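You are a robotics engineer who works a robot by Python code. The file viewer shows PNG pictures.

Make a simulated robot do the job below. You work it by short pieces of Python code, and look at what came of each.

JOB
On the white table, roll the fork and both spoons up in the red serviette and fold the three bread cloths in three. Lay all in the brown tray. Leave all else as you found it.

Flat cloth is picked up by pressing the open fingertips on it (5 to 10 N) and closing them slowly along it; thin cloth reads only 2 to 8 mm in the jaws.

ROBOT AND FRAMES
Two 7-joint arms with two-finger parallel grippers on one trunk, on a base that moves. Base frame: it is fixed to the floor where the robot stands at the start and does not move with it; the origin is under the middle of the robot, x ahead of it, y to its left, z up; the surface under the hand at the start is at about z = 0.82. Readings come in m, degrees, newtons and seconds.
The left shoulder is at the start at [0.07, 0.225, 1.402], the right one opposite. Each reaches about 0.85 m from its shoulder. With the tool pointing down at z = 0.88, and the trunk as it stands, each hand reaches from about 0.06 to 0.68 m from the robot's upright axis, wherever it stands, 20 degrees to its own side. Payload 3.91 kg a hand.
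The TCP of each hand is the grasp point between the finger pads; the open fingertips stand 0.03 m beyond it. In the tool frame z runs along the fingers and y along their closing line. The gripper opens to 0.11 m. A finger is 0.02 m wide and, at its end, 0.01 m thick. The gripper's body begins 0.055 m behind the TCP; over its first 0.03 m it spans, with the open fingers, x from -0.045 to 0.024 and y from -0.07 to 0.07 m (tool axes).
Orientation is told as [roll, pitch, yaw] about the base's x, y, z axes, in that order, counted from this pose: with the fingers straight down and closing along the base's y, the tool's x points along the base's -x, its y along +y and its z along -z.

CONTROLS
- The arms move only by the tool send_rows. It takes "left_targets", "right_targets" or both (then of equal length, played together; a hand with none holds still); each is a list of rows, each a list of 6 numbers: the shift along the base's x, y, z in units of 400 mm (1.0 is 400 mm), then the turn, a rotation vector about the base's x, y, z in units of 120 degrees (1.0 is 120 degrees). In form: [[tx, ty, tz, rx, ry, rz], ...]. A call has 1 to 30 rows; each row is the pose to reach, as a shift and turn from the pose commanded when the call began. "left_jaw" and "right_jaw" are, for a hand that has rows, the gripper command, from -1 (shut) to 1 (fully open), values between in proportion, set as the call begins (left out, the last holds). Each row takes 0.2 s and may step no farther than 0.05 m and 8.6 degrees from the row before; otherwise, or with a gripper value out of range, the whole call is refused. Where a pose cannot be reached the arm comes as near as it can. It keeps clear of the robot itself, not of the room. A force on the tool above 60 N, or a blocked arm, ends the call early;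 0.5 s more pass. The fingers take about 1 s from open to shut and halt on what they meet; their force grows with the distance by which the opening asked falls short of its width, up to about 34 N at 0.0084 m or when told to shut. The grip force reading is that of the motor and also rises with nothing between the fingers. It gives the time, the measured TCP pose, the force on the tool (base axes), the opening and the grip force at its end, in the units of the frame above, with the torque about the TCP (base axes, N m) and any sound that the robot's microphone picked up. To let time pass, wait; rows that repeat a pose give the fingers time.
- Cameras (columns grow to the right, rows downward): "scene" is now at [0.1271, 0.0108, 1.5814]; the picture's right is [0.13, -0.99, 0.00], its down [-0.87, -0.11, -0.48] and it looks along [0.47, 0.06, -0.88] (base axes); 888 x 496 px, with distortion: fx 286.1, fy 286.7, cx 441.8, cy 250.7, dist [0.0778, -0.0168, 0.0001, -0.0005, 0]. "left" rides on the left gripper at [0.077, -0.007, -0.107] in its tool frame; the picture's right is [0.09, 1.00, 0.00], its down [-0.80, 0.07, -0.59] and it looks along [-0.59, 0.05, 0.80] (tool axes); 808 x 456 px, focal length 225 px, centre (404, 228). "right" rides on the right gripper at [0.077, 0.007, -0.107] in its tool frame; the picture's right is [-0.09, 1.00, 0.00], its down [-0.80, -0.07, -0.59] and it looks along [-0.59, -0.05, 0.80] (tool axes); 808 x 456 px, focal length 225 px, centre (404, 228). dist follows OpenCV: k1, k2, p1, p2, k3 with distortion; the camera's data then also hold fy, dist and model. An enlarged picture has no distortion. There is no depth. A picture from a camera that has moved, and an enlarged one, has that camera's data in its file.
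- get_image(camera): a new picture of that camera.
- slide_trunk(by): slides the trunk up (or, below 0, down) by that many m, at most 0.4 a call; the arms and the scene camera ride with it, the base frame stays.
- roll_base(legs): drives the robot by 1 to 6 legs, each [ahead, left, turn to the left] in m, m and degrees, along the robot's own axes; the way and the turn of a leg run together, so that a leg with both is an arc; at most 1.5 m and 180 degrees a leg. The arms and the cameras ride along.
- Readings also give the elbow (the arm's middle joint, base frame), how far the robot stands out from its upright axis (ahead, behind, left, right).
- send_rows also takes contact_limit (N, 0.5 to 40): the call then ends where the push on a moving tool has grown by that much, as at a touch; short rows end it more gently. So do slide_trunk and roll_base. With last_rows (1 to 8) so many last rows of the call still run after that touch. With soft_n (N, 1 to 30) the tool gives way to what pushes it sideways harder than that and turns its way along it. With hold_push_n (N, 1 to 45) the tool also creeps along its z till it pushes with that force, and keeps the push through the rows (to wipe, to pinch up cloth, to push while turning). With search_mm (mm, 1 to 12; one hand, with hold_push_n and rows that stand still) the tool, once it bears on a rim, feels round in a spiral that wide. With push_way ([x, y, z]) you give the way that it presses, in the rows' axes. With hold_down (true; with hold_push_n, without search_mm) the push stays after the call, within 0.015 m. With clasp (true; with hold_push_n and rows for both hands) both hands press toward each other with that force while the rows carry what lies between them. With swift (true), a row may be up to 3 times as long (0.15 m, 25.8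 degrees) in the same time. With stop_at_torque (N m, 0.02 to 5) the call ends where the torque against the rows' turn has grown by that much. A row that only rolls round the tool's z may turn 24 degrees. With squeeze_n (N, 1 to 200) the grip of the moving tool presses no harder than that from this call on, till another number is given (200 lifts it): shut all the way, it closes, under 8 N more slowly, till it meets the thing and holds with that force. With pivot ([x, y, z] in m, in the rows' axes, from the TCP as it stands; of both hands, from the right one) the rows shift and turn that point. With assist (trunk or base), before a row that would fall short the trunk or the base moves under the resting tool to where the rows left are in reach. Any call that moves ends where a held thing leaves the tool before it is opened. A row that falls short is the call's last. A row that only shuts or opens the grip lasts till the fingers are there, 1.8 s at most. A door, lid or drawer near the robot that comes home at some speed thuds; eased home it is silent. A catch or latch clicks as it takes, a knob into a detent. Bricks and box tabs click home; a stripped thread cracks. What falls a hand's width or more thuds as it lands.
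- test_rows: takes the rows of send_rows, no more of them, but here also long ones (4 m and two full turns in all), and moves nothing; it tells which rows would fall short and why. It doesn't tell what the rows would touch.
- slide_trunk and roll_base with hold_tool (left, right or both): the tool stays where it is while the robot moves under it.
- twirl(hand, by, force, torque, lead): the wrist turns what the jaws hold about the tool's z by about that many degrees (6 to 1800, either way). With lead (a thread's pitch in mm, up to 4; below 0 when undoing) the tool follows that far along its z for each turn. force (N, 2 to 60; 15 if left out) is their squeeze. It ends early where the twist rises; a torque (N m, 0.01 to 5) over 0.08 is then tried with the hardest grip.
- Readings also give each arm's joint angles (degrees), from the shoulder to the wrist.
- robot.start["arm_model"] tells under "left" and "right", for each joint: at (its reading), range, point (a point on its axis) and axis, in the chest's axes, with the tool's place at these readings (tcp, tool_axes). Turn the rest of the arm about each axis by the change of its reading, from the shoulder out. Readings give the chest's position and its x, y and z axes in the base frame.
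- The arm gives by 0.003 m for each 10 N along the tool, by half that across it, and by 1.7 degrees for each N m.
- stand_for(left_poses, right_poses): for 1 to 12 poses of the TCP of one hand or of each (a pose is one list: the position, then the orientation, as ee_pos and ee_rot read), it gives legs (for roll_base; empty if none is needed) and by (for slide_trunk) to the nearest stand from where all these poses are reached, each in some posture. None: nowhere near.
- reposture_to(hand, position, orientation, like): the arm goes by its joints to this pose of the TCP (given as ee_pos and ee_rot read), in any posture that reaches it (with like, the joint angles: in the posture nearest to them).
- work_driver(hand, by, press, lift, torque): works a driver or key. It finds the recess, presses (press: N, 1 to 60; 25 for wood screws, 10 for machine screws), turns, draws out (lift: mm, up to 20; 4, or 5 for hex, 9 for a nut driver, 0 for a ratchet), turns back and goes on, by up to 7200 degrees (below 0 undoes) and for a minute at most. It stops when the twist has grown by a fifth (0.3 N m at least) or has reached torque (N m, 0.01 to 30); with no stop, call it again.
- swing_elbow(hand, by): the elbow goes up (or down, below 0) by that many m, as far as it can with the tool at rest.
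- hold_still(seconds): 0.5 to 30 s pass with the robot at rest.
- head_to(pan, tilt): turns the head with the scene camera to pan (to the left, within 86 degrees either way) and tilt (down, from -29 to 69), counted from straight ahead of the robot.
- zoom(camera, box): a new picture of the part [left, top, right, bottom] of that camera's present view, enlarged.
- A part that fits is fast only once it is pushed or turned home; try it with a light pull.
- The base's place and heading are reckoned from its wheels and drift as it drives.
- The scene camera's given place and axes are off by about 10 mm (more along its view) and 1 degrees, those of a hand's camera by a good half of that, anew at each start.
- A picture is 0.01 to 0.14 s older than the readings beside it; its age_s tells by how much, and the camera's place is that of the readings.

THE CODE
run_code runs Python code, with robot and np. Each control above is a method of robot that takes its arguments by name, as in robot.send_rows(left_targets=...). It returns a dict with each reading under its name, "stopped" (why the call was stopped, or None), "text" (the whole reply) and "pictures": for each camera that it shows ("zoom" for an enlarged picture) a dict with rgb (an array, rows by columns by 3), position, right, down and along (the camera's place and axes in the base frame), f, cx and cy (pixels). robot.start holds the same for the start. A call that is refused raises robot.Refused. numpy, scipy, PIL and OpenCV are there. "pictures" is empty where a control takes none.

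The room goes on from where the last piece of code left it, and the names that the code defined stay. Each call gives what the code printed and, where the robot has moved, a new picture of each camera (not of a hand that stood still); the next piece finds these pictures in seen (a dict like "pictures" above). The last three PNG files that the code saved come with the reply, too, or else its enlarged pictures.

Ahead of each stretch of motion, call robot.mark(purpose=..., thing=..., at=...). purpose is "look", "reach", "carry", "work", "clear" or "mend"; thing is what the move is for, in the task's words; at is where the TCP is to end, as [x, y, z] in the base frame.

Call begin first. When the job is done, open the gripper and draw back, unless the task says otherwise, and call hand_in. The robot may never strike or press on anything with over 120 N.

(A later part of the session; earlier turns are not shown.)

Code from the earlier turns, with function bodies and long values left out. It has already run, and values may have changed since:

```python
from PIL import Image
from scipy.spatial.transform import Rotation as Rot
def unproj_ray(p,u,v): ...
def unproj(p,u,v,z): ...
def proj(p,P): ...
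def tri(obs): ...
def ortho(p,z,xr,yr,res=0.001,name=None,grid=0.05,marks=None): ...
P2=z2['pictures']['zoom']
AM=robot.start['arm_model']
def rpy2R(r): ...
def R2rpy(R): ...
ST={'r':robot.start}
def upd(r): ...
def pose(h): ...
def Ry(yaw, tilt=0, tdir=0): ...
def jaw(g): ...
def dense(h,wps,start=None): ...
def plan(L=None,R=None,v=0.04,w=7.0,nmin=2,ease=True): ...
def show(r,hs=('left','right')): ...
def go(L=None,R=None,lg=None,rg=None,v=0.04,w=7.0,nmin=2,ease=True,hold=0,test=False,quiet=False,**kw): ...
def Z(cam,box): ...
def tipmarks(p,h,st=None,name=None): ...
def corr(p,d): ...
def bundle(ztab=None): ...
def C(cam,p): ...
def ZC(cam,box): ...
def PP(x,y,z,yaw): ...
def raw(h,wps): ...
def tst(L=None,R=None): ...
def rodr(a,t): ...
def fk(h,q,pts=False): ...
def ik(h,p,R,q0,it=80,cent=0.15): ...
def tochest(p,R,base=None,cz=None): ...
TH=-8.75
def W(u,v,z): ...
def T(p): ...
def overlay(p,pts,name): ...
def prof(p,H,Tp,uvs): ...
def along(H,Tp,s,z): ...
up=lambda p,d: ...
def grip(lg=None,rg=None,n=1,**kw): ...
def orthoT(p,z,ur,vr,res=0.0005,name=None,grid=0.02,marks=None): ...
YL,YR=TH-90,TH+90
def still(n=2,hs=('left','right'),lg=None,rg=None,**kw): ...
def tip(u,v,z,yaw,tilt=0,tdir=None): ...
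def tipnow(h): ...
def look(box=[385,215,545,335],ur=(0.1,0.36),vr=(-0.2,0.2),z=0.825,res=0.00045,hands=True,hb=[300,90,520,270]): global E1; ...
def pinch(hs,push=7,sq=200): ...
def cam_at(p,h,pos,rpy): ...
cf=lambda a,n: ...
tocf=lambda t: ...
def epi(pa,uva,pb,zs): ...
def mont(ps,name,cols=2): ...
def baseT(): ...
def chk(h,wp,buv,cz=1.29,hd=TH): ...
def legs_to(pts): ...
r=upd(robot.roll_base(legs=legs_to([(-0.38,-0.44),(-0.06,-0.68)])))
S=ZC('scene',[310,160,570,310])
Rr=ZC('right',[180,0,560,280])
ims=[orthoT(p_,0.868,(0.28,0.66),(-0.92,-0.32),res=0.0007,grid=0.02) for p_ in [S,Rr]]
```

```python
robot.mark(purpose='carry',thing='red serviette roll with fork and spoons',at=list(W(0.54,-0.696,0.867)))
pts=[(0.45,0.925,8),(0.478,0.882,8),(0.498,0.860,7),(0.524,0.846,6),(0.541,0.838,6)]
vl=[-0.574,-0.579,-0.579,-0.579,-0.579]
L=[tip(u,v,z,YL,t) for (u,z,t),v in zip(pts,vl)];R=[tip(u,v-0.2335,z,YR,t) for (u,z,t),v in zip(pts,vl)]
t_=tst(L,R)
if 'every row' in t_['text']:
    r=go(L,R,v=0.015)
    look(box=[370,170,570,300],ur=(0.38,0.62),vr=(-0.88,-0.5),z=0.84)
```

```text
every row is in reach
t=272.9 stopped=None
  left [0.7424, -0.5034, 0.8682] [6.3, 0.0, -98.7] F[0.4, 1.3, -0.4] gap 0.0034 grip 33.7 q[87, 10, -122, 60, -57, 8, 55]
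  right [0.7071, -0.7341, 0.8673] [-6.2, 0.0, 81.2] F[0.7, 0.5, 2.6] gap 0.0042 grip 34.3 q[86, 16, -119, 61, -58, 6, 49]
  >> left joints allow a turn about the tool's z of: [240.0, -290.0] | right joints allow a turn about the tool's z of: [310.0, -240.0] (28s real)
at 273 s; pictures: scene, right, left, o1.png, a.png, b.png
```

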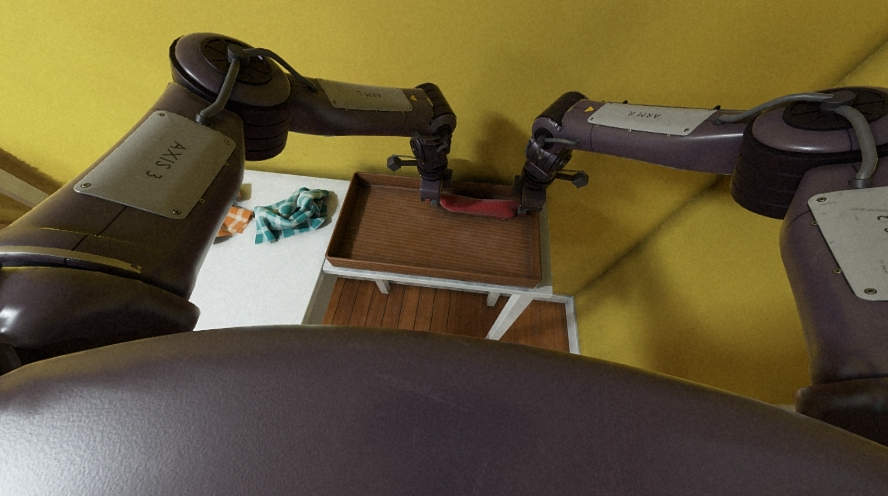

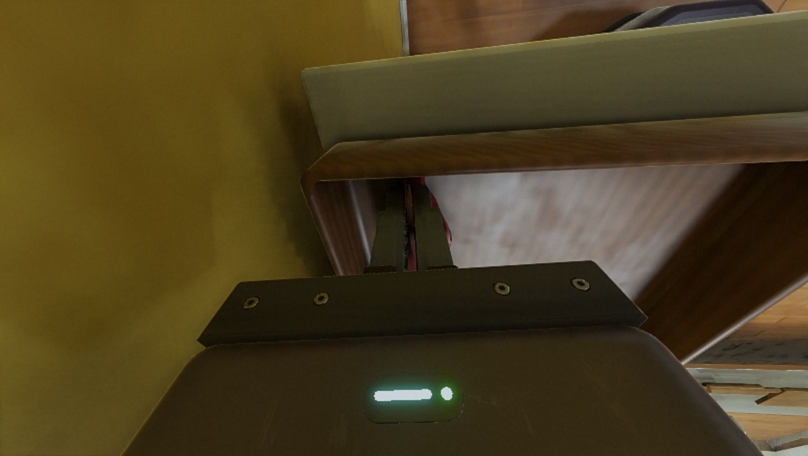

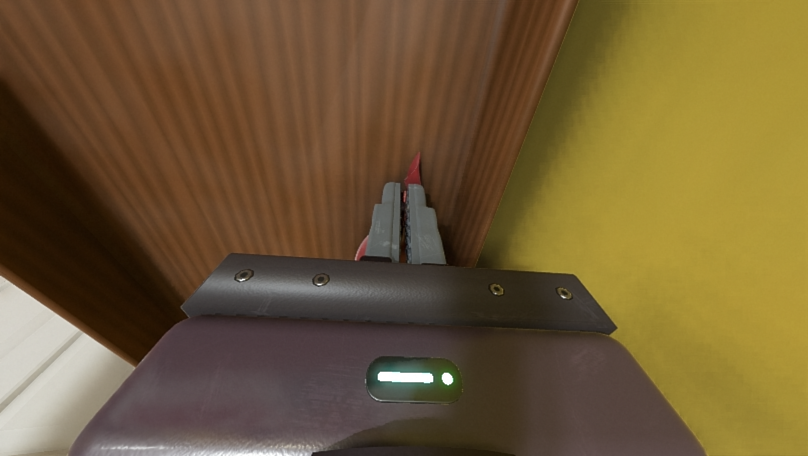

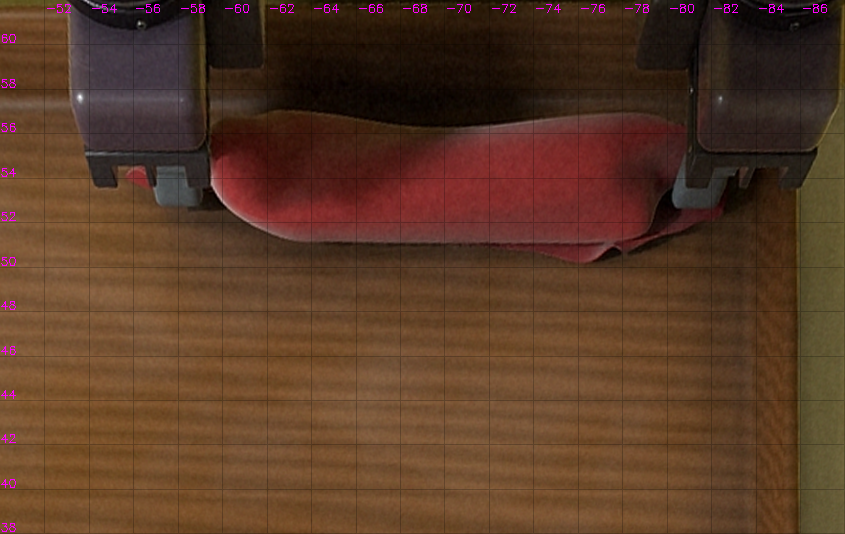

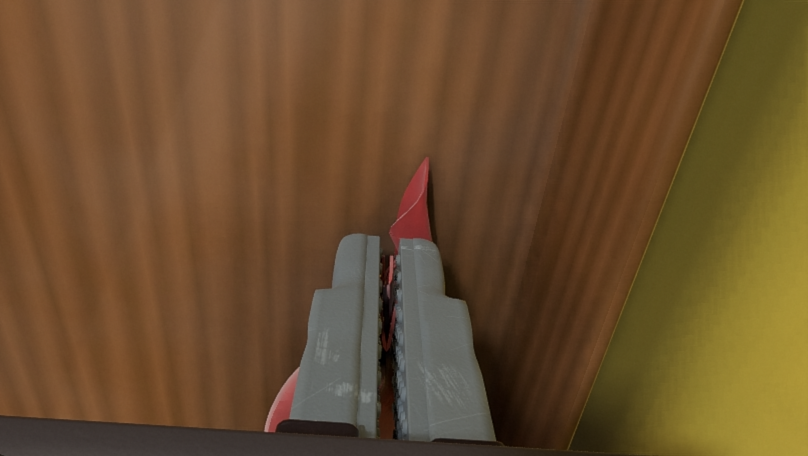

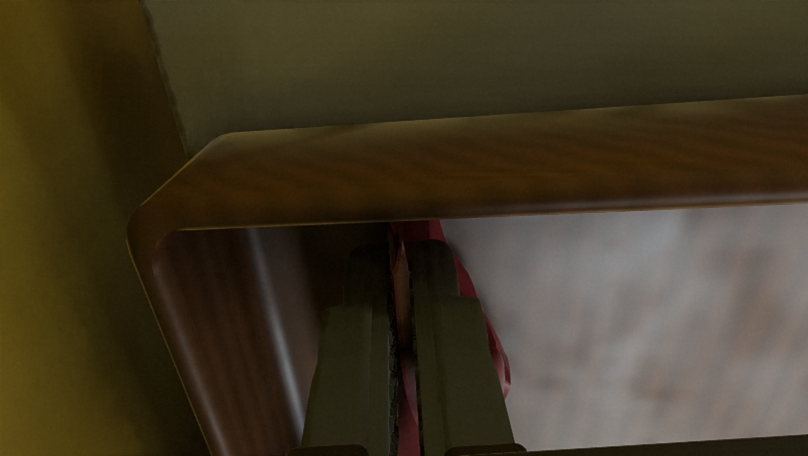

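```python
robot.mark(purpose='clear',thing='red serviette roll with fork and spoons',at=list(W(0.40,-0.68,1.0)))
r=go([tip(0.542,-0.579,0.835,YL,6)],[tip(0.542,-0.8125,0.835,YR,6)],lg=0.024,rg=0.024,nmin=2,hold=2)
r=go([tip(0.542,-0.574,0.86,YL,6),tip(0.53,-0.57,0.905,YL,6),tip(0.40,-0.54,0.97,YL,6)],[tip(0.542,-0.815,0.86,YR,6),tip(0.53,-0.815,0.905,YR,6),tip(0.40,-0.81,0.97,YR,6)],v=0.025)
look(box=[370,160,570,290],ur=(0.38,0.62),vr=(-0.88,-0.5),z=0.84,hb=[60,60,420,330])
```

```text
t=274.0 stopped=None
  left [0.7428, -0.5021, 0.8641] [5.7, 0.0, -98.7] F[-0.6, 1.8, 1.0] gap 0.0236 grip 0.1 q[87, 10, -122, 59, -56, 8, 54]
  right [0.7071, -0.7328, 0.8645] [-5.5, 0.0, 81.2] F[0.2, -0.1, 1.4] gap 0.0243 grip 0.0 q[86, 15, -119, 60, -58, 7, 49]
  >> left joints allow a turn about the tool's z of: [240.0, -290.0] | right joints allow a turn about the tool's z of: [310.0, -240.0] (11s real)
t=276.4 stopped=None
  left [0.6082, -0.4416, 0.9995] [5.8, -0.1, -98.7] F[0.1, 2.5, 0.8] gap 0.0236 grip 0.0 q[106, 36, -115, 111, -70, 1, 74]
  right [0.5673, -0.709, 0.9998] [-6.0, 0.0, 81.2] F[1.8, -0.3, 2.1] gap 0.0243 grip 0.0 q[103, 36, -111, 110, -72, 0, 73]
  >> left joints allow a turn about the tool's z of: [250.0, -100.0] | right joints allow a turn about the tool's z of: [100.0, -250.0] (9s real)
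at 276 s; pictures: scene, right, left, o1.png, a.png, b.png
```

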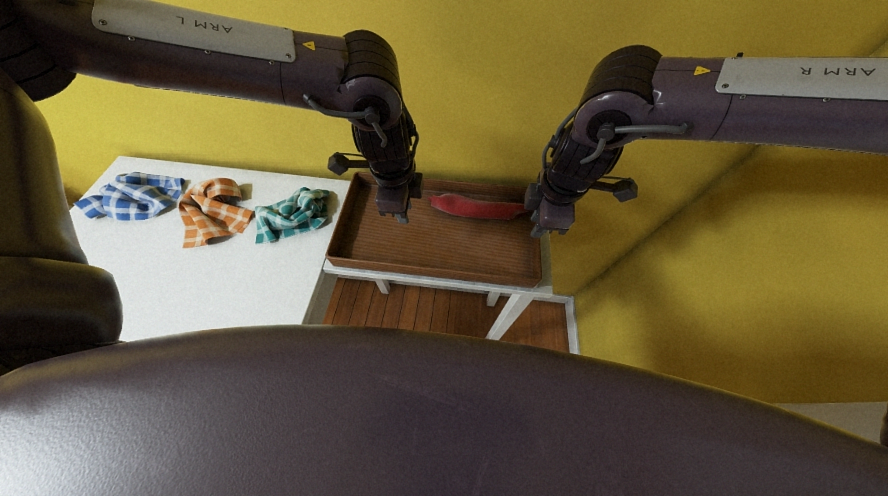

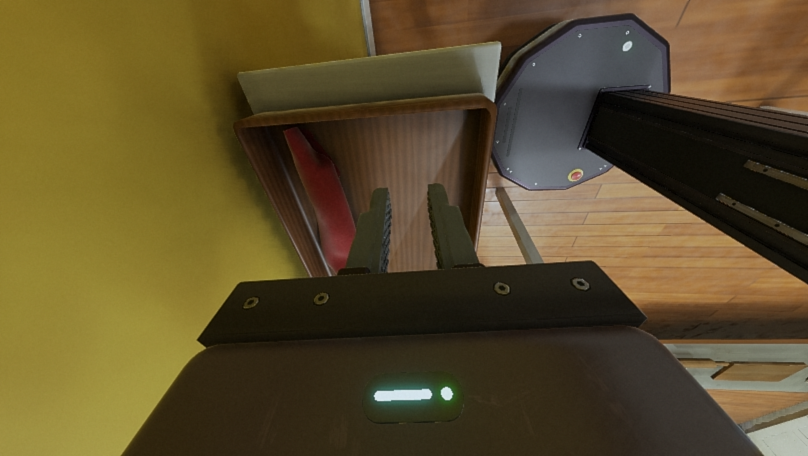

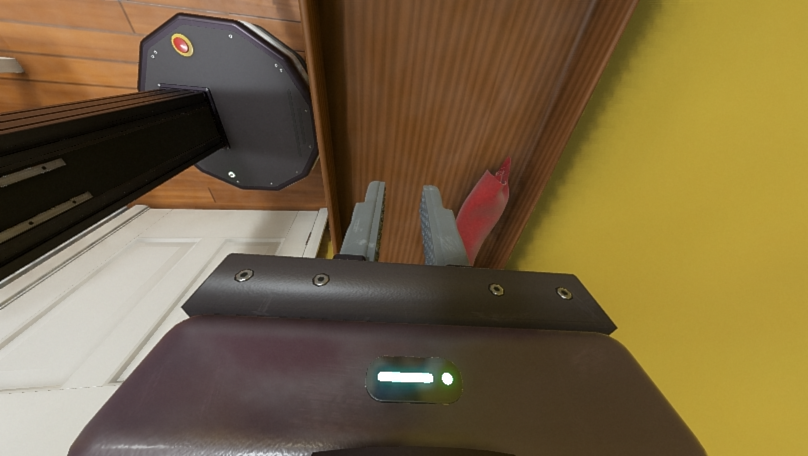

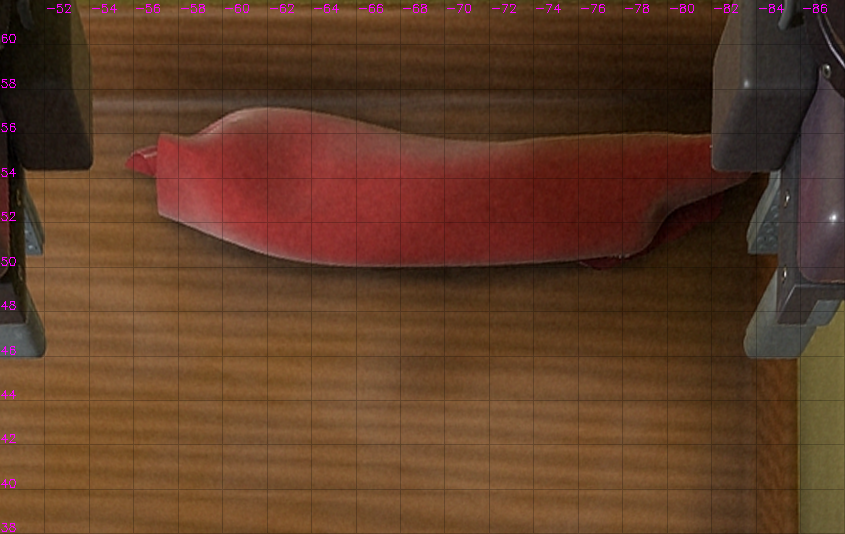

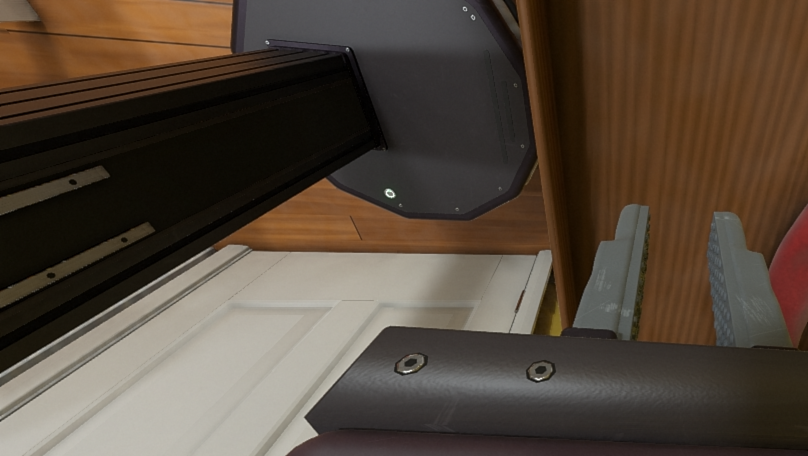

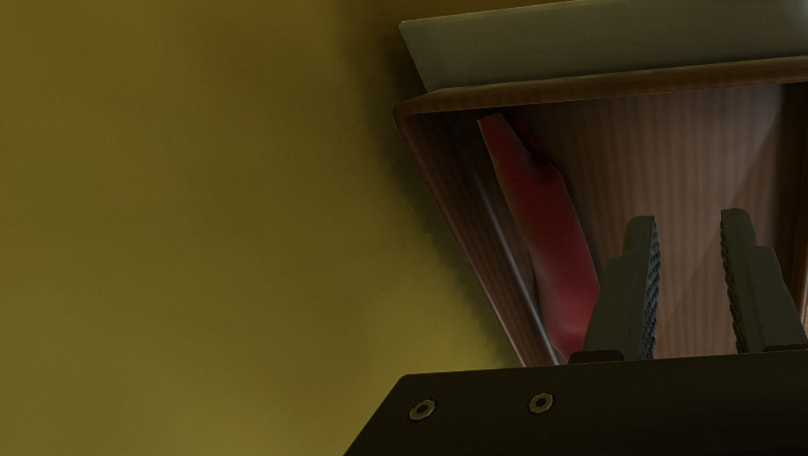

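```python
G_t=ZC('scene',[240,175,350,255]);G_o=ZC('scene',[160,168,270,256]);G_b=ZC('scene',[65,160,195,235])
Image.fromarray(G_t['rgb']).save('a.png');Image.fromarray(G_o['rgb']).save('b.png');Image.fromarray(G_b['rgb']).save('c.png')
ROLL_END=ZC('left',[440,140,540,220])
```

```text
at 276 s; pictures: a.png, b.png, c.png
```

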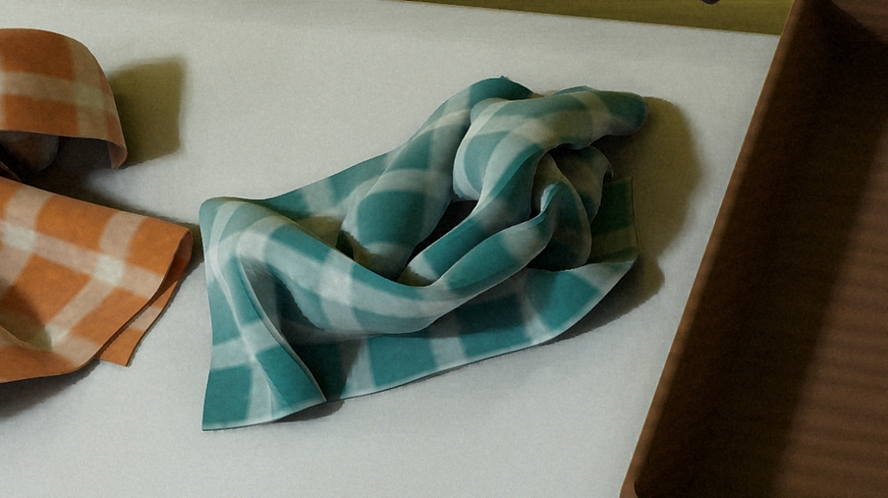

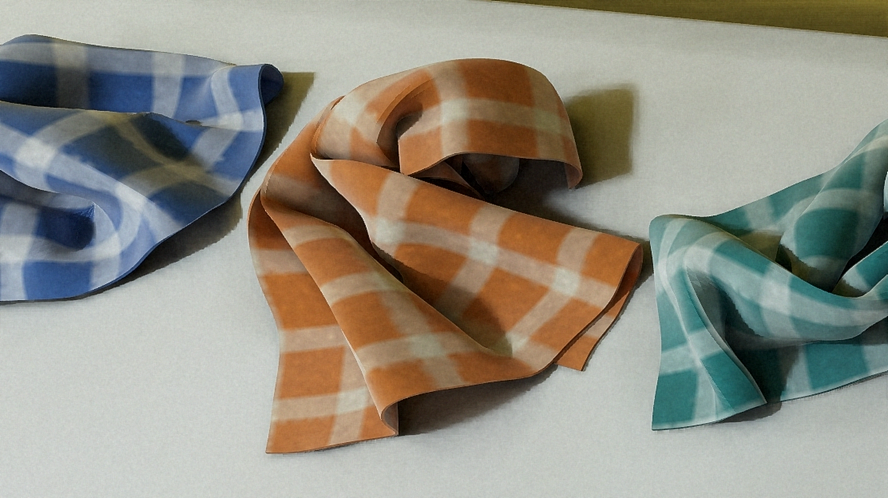

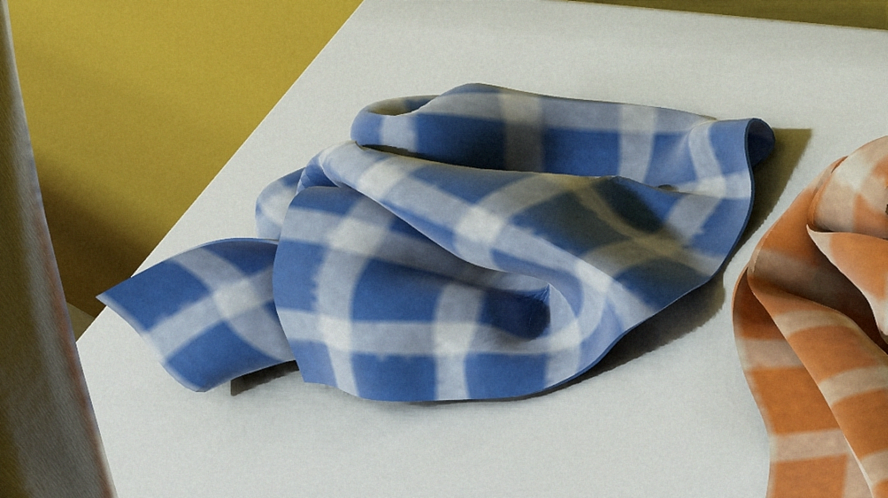

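```python
cP2=C('scene',P2)
for n,p_ in [('t',G_t),('o',G_o),('b',G_b)]: pass
G_all=ZC('scene',[65,150,350,270])
ims=[orthoT(p_,0.822,(0.28,0.62),(-0.34,0.34),res=0.0005,grid=0.02) for p_ in [cP2,G_all]]
Image.fromarray(np.vstack(ims)).save('o1.png')
Image.fromarray(P2['rgb']).save('a.png')
```

```text
at 276 s; pictures: o1.png, a.png
```

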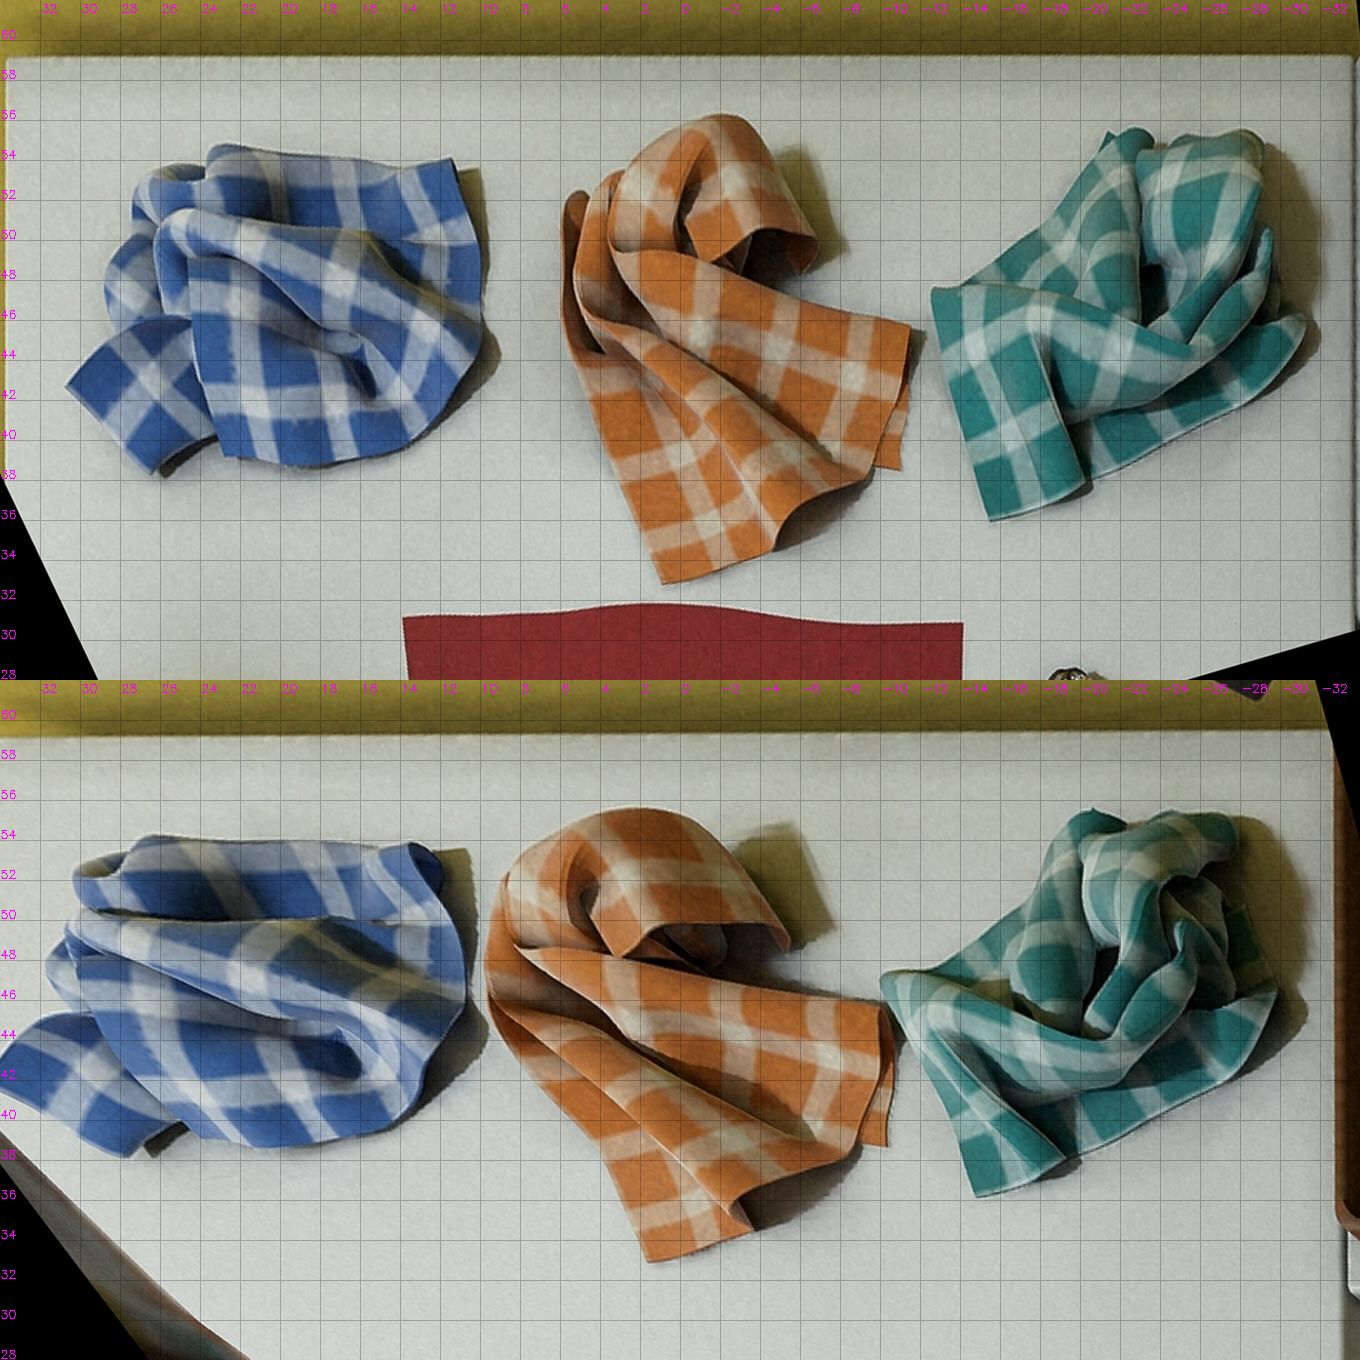

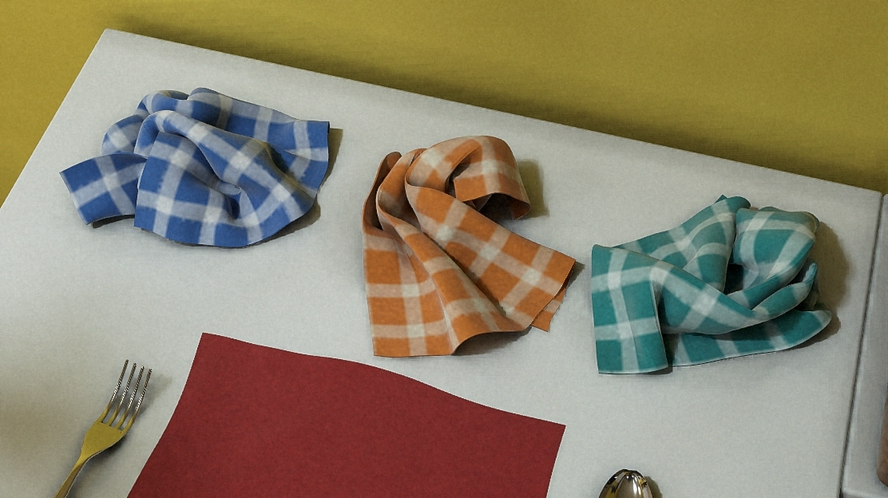

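```python
robot.mark(purpose='reach',thing='orange bread cloth',at=list(W(0.34,0.0,0.853)))
t0=ST['r']['clock']
r=upd(robot.roll_base(legs=legs_to([(-0.41,-0.46),(-0.21,-0.01)])));show(r);print(baseT(),r['clock']-t0)
H_o=ZC('scene',[435,150,535,240]);H_l=ZC('left',[470,170,700,330]);H_r=ZC('right',[100,60,400,330])
Image.fromarray(H_o['rgb']).save('a.png');Image.fromarray(H_l['rgb']).save('b.png');Image.fromarray(H_r['rgb']).save('c.png')
```

```text
t=281.6 stopped=None
  left [0.5611, 0.2368, 1.0001] [6.1, 0.2, -98.2] F[1.3, 1.0, 1.1] gap 0.0236 grip 0.1 q[106, 36, -115, 111, -70, 1, 74]
  right [0.5227, -0.0307, 1.0003] [-6.0, -0.1, 81.7] F[1.6, 0.7, 2.8] gap 0.0243 grip 0.1 q[104, 36, -111, 110, -72, 0, 73]
(array([-0.2073, -0.0107]), -8.7) 5.2000000000000455
at 282 s; pictures: scene, right, left, a.png, b.png, c.png
```

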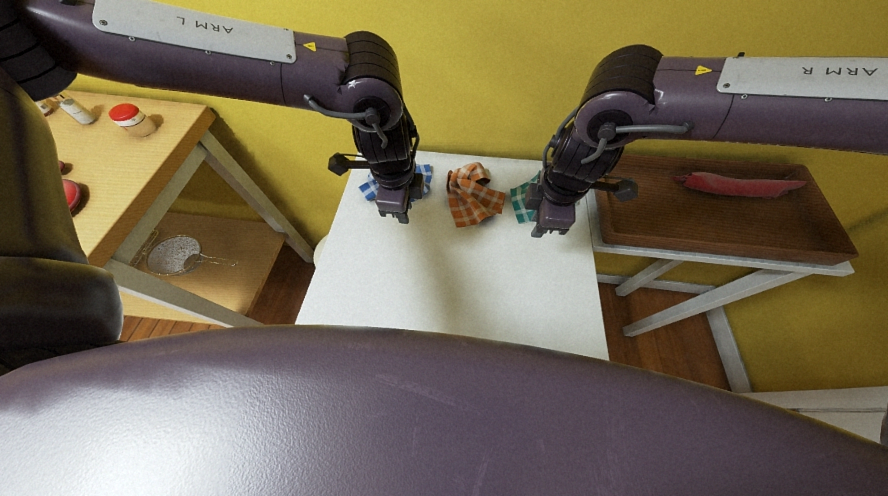

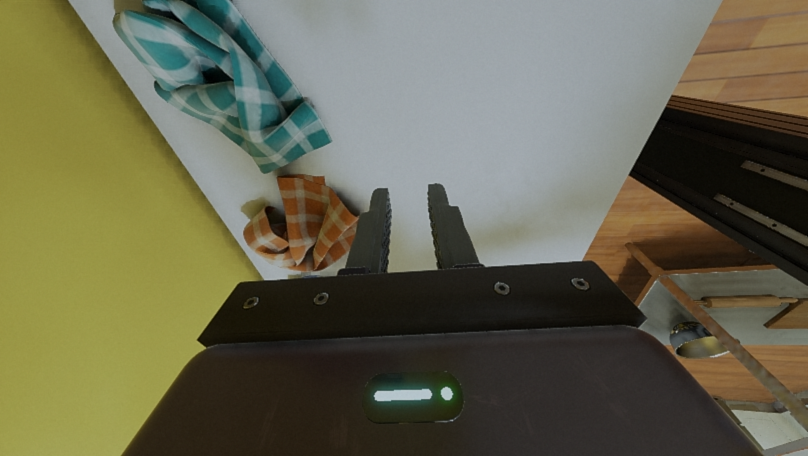

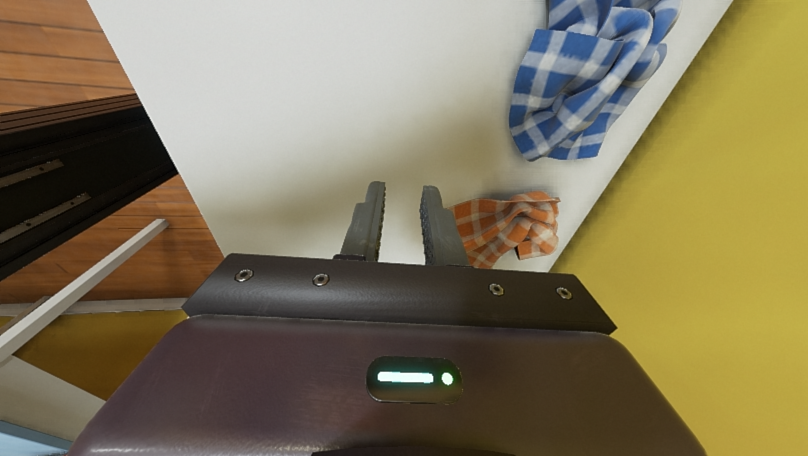

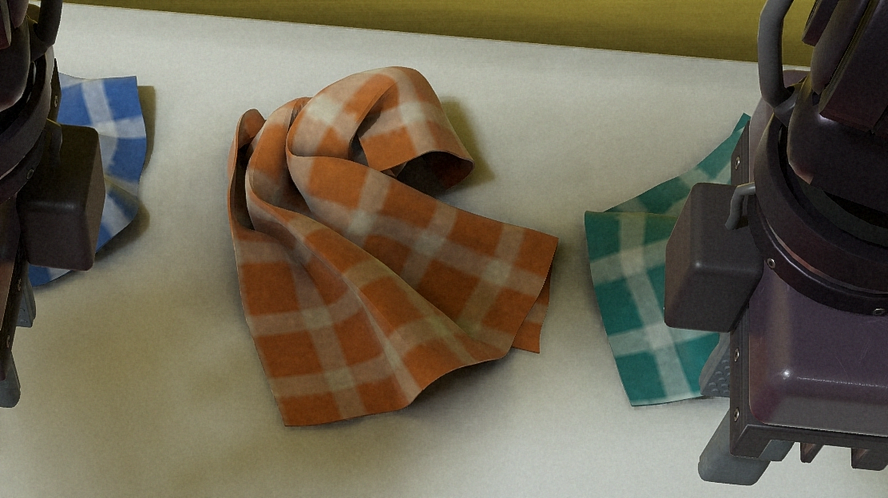

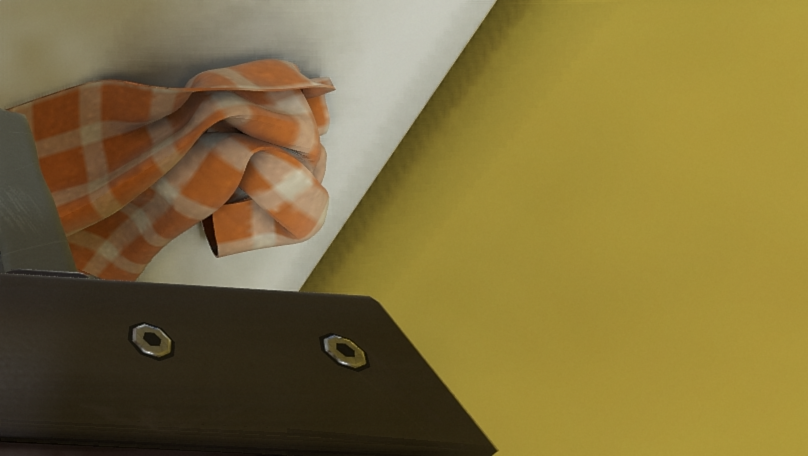

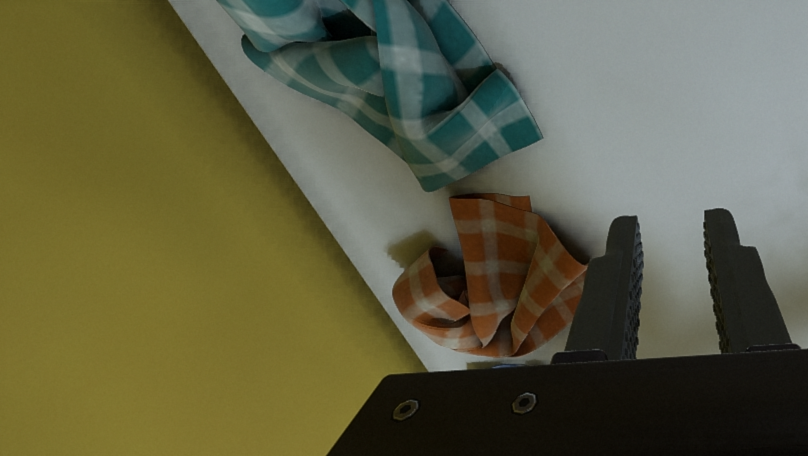

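```python
H_t=ZC('right',[100,0,350,190]);H_b=ZC('left',[470,0,720,170])
Image.fromarray(H_t['rgb']).save('a.png');Image.fromarray(H_b['rgb']).save('b.png')
orthoT(H_o,0.822,(0.30,0.58),(-0.2,0.12),res=0.0004,name='o1.png')
for uv in [(285,426),(410,404),(539,352),(270,385),(345,419)]: print(uv,T(unproj(H_o,*uv,0.822)).round(4))
X,e=tri([(H_o,539,352),(H_r,529,196)]);print(T(X),e)
```

```text
(285, 426) [0.3274 0.0185 0.822 ]
(410, 404) [ 0.3478 -0.0395  0.822 ]
(539, 352) [ 0.3864 -0.0996  0.822 ]
(270, 385) [0.3498 0.0284 0.822 ]
(345, 419) [ 0.3351 -0.0094  0.822 ]
[ 0.3883 -0.0997  0.8205] [array([-0.2, -1.4]), array([ 0.7, -0.4])]
at 282 s; pictures: a.png, b.png, o1.png
```

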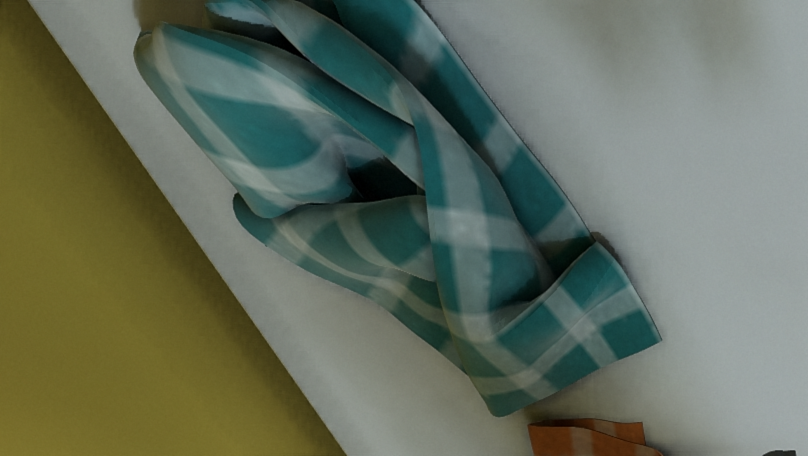

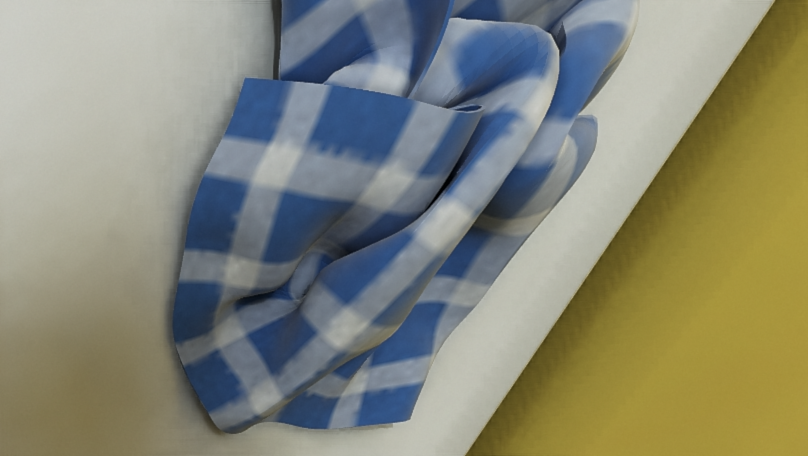

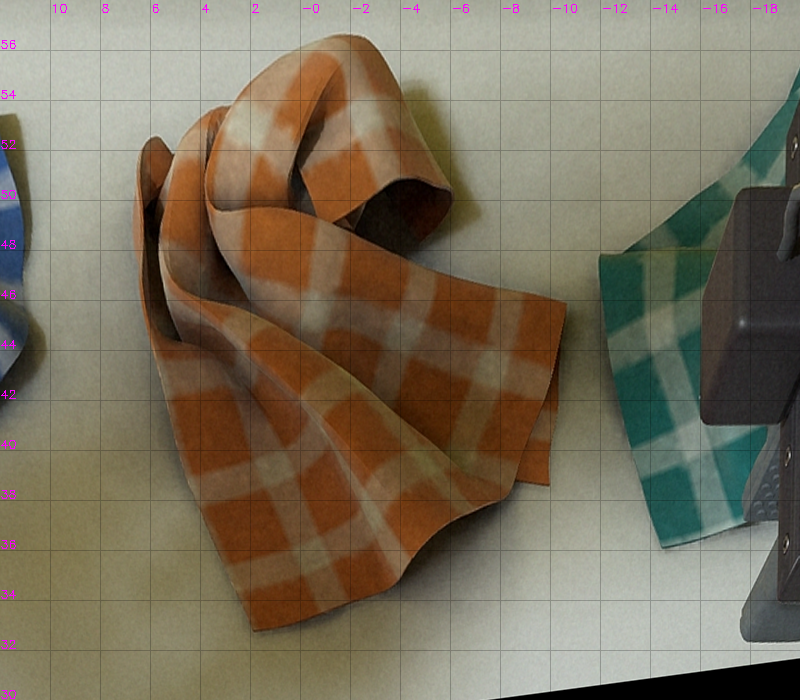

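```python
yl=YL+18
Lp=[tip(0.335,0.035,0.88,yl-4,2),tip(0.354,0.0145,0.84,yl),tip(0.354,0.0145,0.823,yl)]
Rp=[tip(0.21,-0.19,0.965,YR,6),tip(0.19,-0.215,0.96,YR,6),tip(0.185,-0.22,0.96,YR,6)]
t_=tst(Lp,Rp)
if 'every row' in t_['text']:
    robot.mark(purpose='reach',thing='orange bread cloth',at=list(Lp[-1][0]))
    r=go(Lp,Rp,lg=0.034,rg=0.034,v=0.03)
    Image.fromarray(Z('left',[300,90,520,270])['rgb']).save('a.png')
    r=pinch(('left',))
    Image.fromarray(Z('left',[300,90,520,270])['rgb']).save('b.png')
```

```text
every row is in reach
t=284.0 stopped=None
  left [0.6519, 0.1131, 0.8523] [0.1, -0.1, -80.7] F[1.3, 1.9, 1.2] gap 0.0334 grip 0.1 q[83, -1, -120, 51, -62, 12, 75]
  right [0.4455, -0.0922, 0.9895] [-6.0, -0.2, 81.3] F[1.4, 0.9, 2.3] gap 0.0342 grip 0.0 q[104, 55, -114, 127, -73, -7, 70]
  >> left joints allow a turn about the tool's z of: [270.0, -120.0] | right joints allow a turn about the tool's z of: [100.0, -240.0] (3s real)
t=284.8 stopped=None
  left [0.6517, 0.1132, 0.8519] [0.1, -0.2, -80.7] F[1.0, 1.7, 6.4] gap 0.0334 grip 0.1 q[83, -1, -120, 51, -62, 12, 74]
t=286.9 stopped=None
  left [0.6518, 0.1129, 0.8519] [0.2, -0.1, -80.6] F[1.8, 0.6, 8.2] gap 0.0019 grip 33.4 q[83, -1, -120, 51, -62, 12, 75]
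at 287 s; pictures: scene, right, left, a.png, b.png
```

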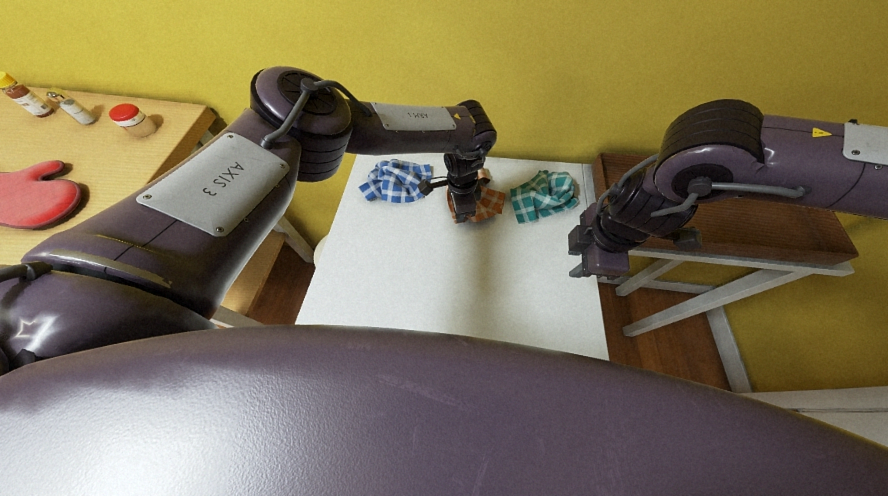

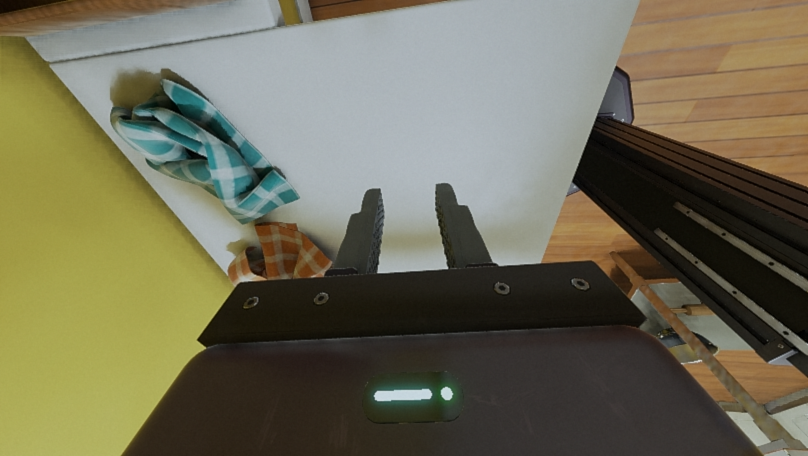

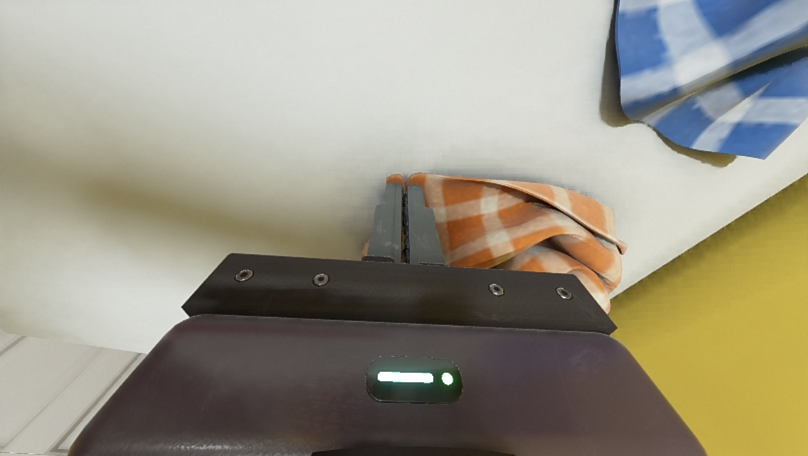

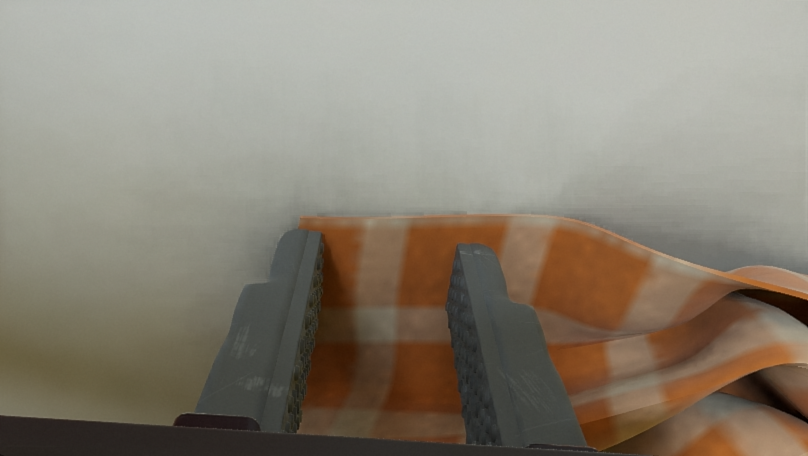

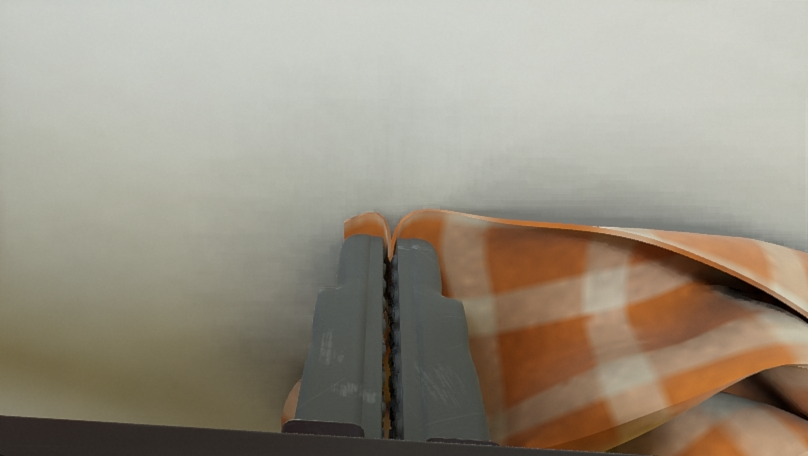

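```python
for (u,v,z,t) in [(0.25,0.0,1.12,15),(0.25,0.0,1.15,25),(0.24,0.02,1.18,30),(0.26,0.02,1.22,45)]:
    print(u,v,z,t,end=': ');t_=tst([tip(0.34,0.012,0.92,YL+12,5),tip(u,v,z,YL,t)],None)
    print('    ',chk('left',tip(u,v,z,YL,t),baseT()[0]))
```

```text
0.25 0.0 1.12 15: every row is in reach
     l e=0.000 a=0.0 margin 16(j5) q=[130, 14, -111, 110, -68, 19, 94]
0.25 0.0 1.15 25: every row is in reach
     l e=0.000 a=0.0 margin 15(j5) q=[135, 15, -109, 116, -69, 12, 100]
0.24 0.02 1.18 30: every row is in reach
     l e=0.000 a=0.0 margin 13(j5) q=[141, 19, -107, 122, -71, 11, 102]
0.26 0.02 1.22 45: every row is in reach
     l e=0.000 a=0.0 margin 10(j5) q=[145, 18, -106, 126, -74, 0, 107]
at 287 s; pictures: scene
```

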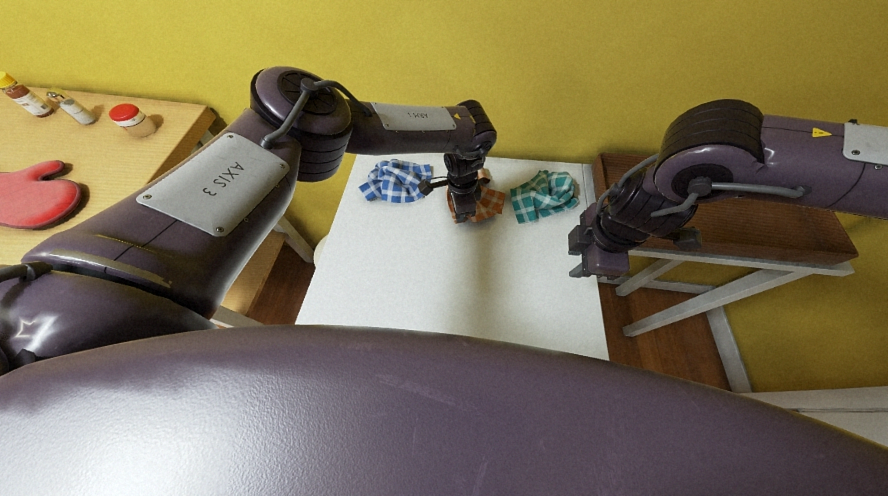

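```python
Lp=[tip(0.345,0.012,0.90,YL+14,4),tip(0.305,0.005,1.04,YL+6,14),tip(0.255,0.0,1.15,YL,20)]
robot.mark(purpose='work',thing='orange bread cloth',at=list(Lp[-1][0]))
r=go(Lp,None,v=0.035,hold=1)
K1=ZC('scene',[390,110,570,270]);K2=C('right',robot.get_image(camera='right')['pictures']['right'])
Image.fromarray(K1['rgb']).save('a.png');Image.fromarray(Z('right',[180,130,480,400])['rgb']).save('b.png')
```

```text
t=289.8 stopped=None
  left [0.5398, 0.1154, 1.176] [19.6, -0.2, -98.7] F[2.6, 2.1, 0.4] gap 0.0019 grip 34.3 q[134, 16, -109, 111, -70, 17, 95]
  >> left joints allow a turn about the tool's z of: [290.0, -80.0] (8s real)
at 292 s; pictures: scene, left, a.png, b.png
```

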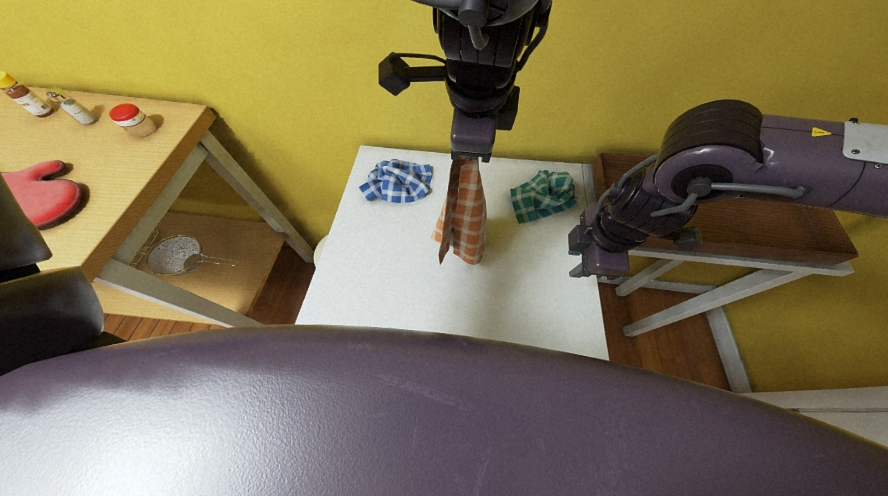

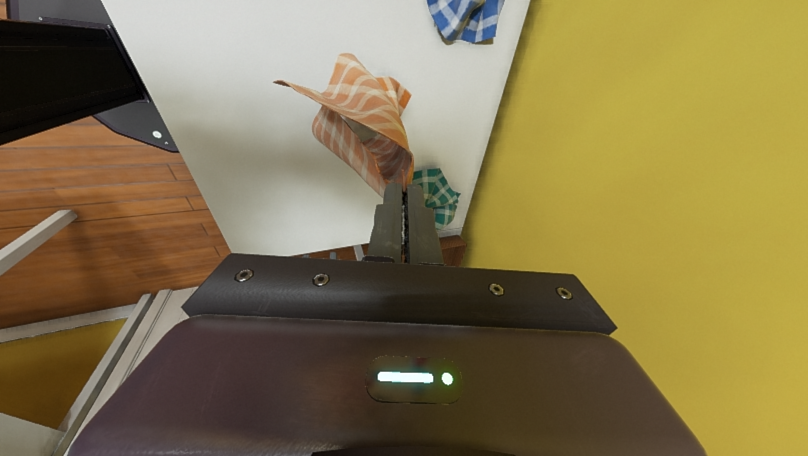

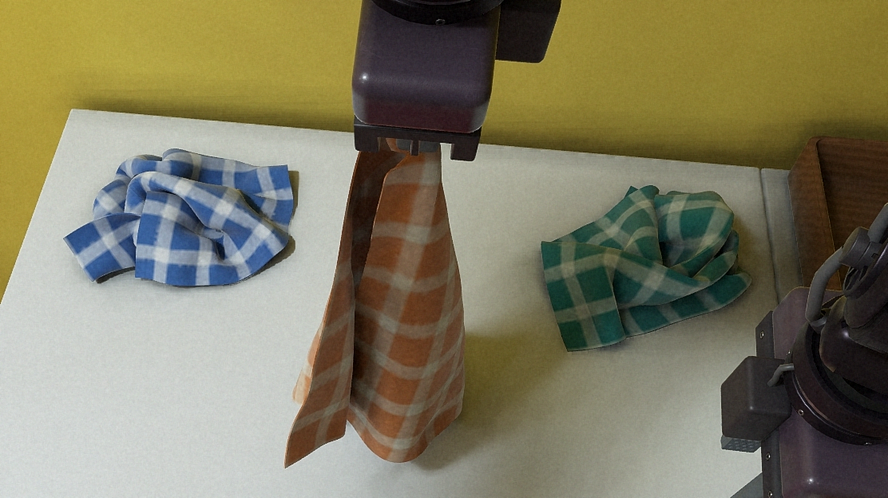

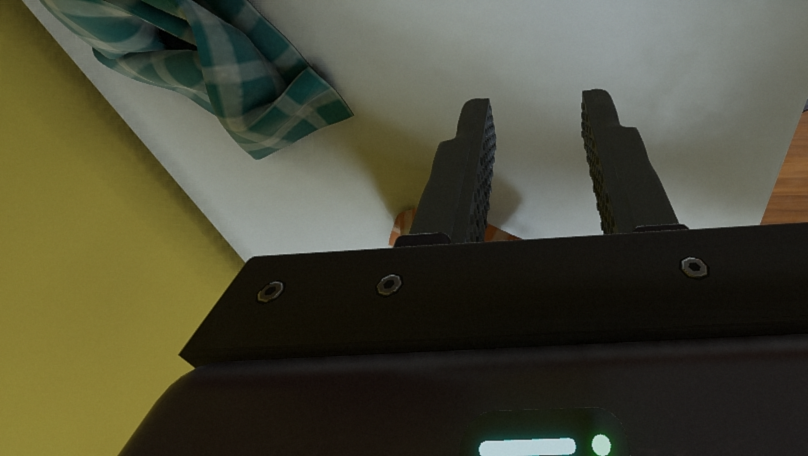

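```python
K1=ZC('scene',[415,190,505,275]);K3=ZC('left',[250,40,440,200])
Image.fromarray(K1['rgb']).save('a.png');Image.fromarray(K3['rgb']).save('b.png')
print(K1['f'],K3['f'])
```

```text
1686.2 641.1
at 294 s; pictures: a.png, b.png
```

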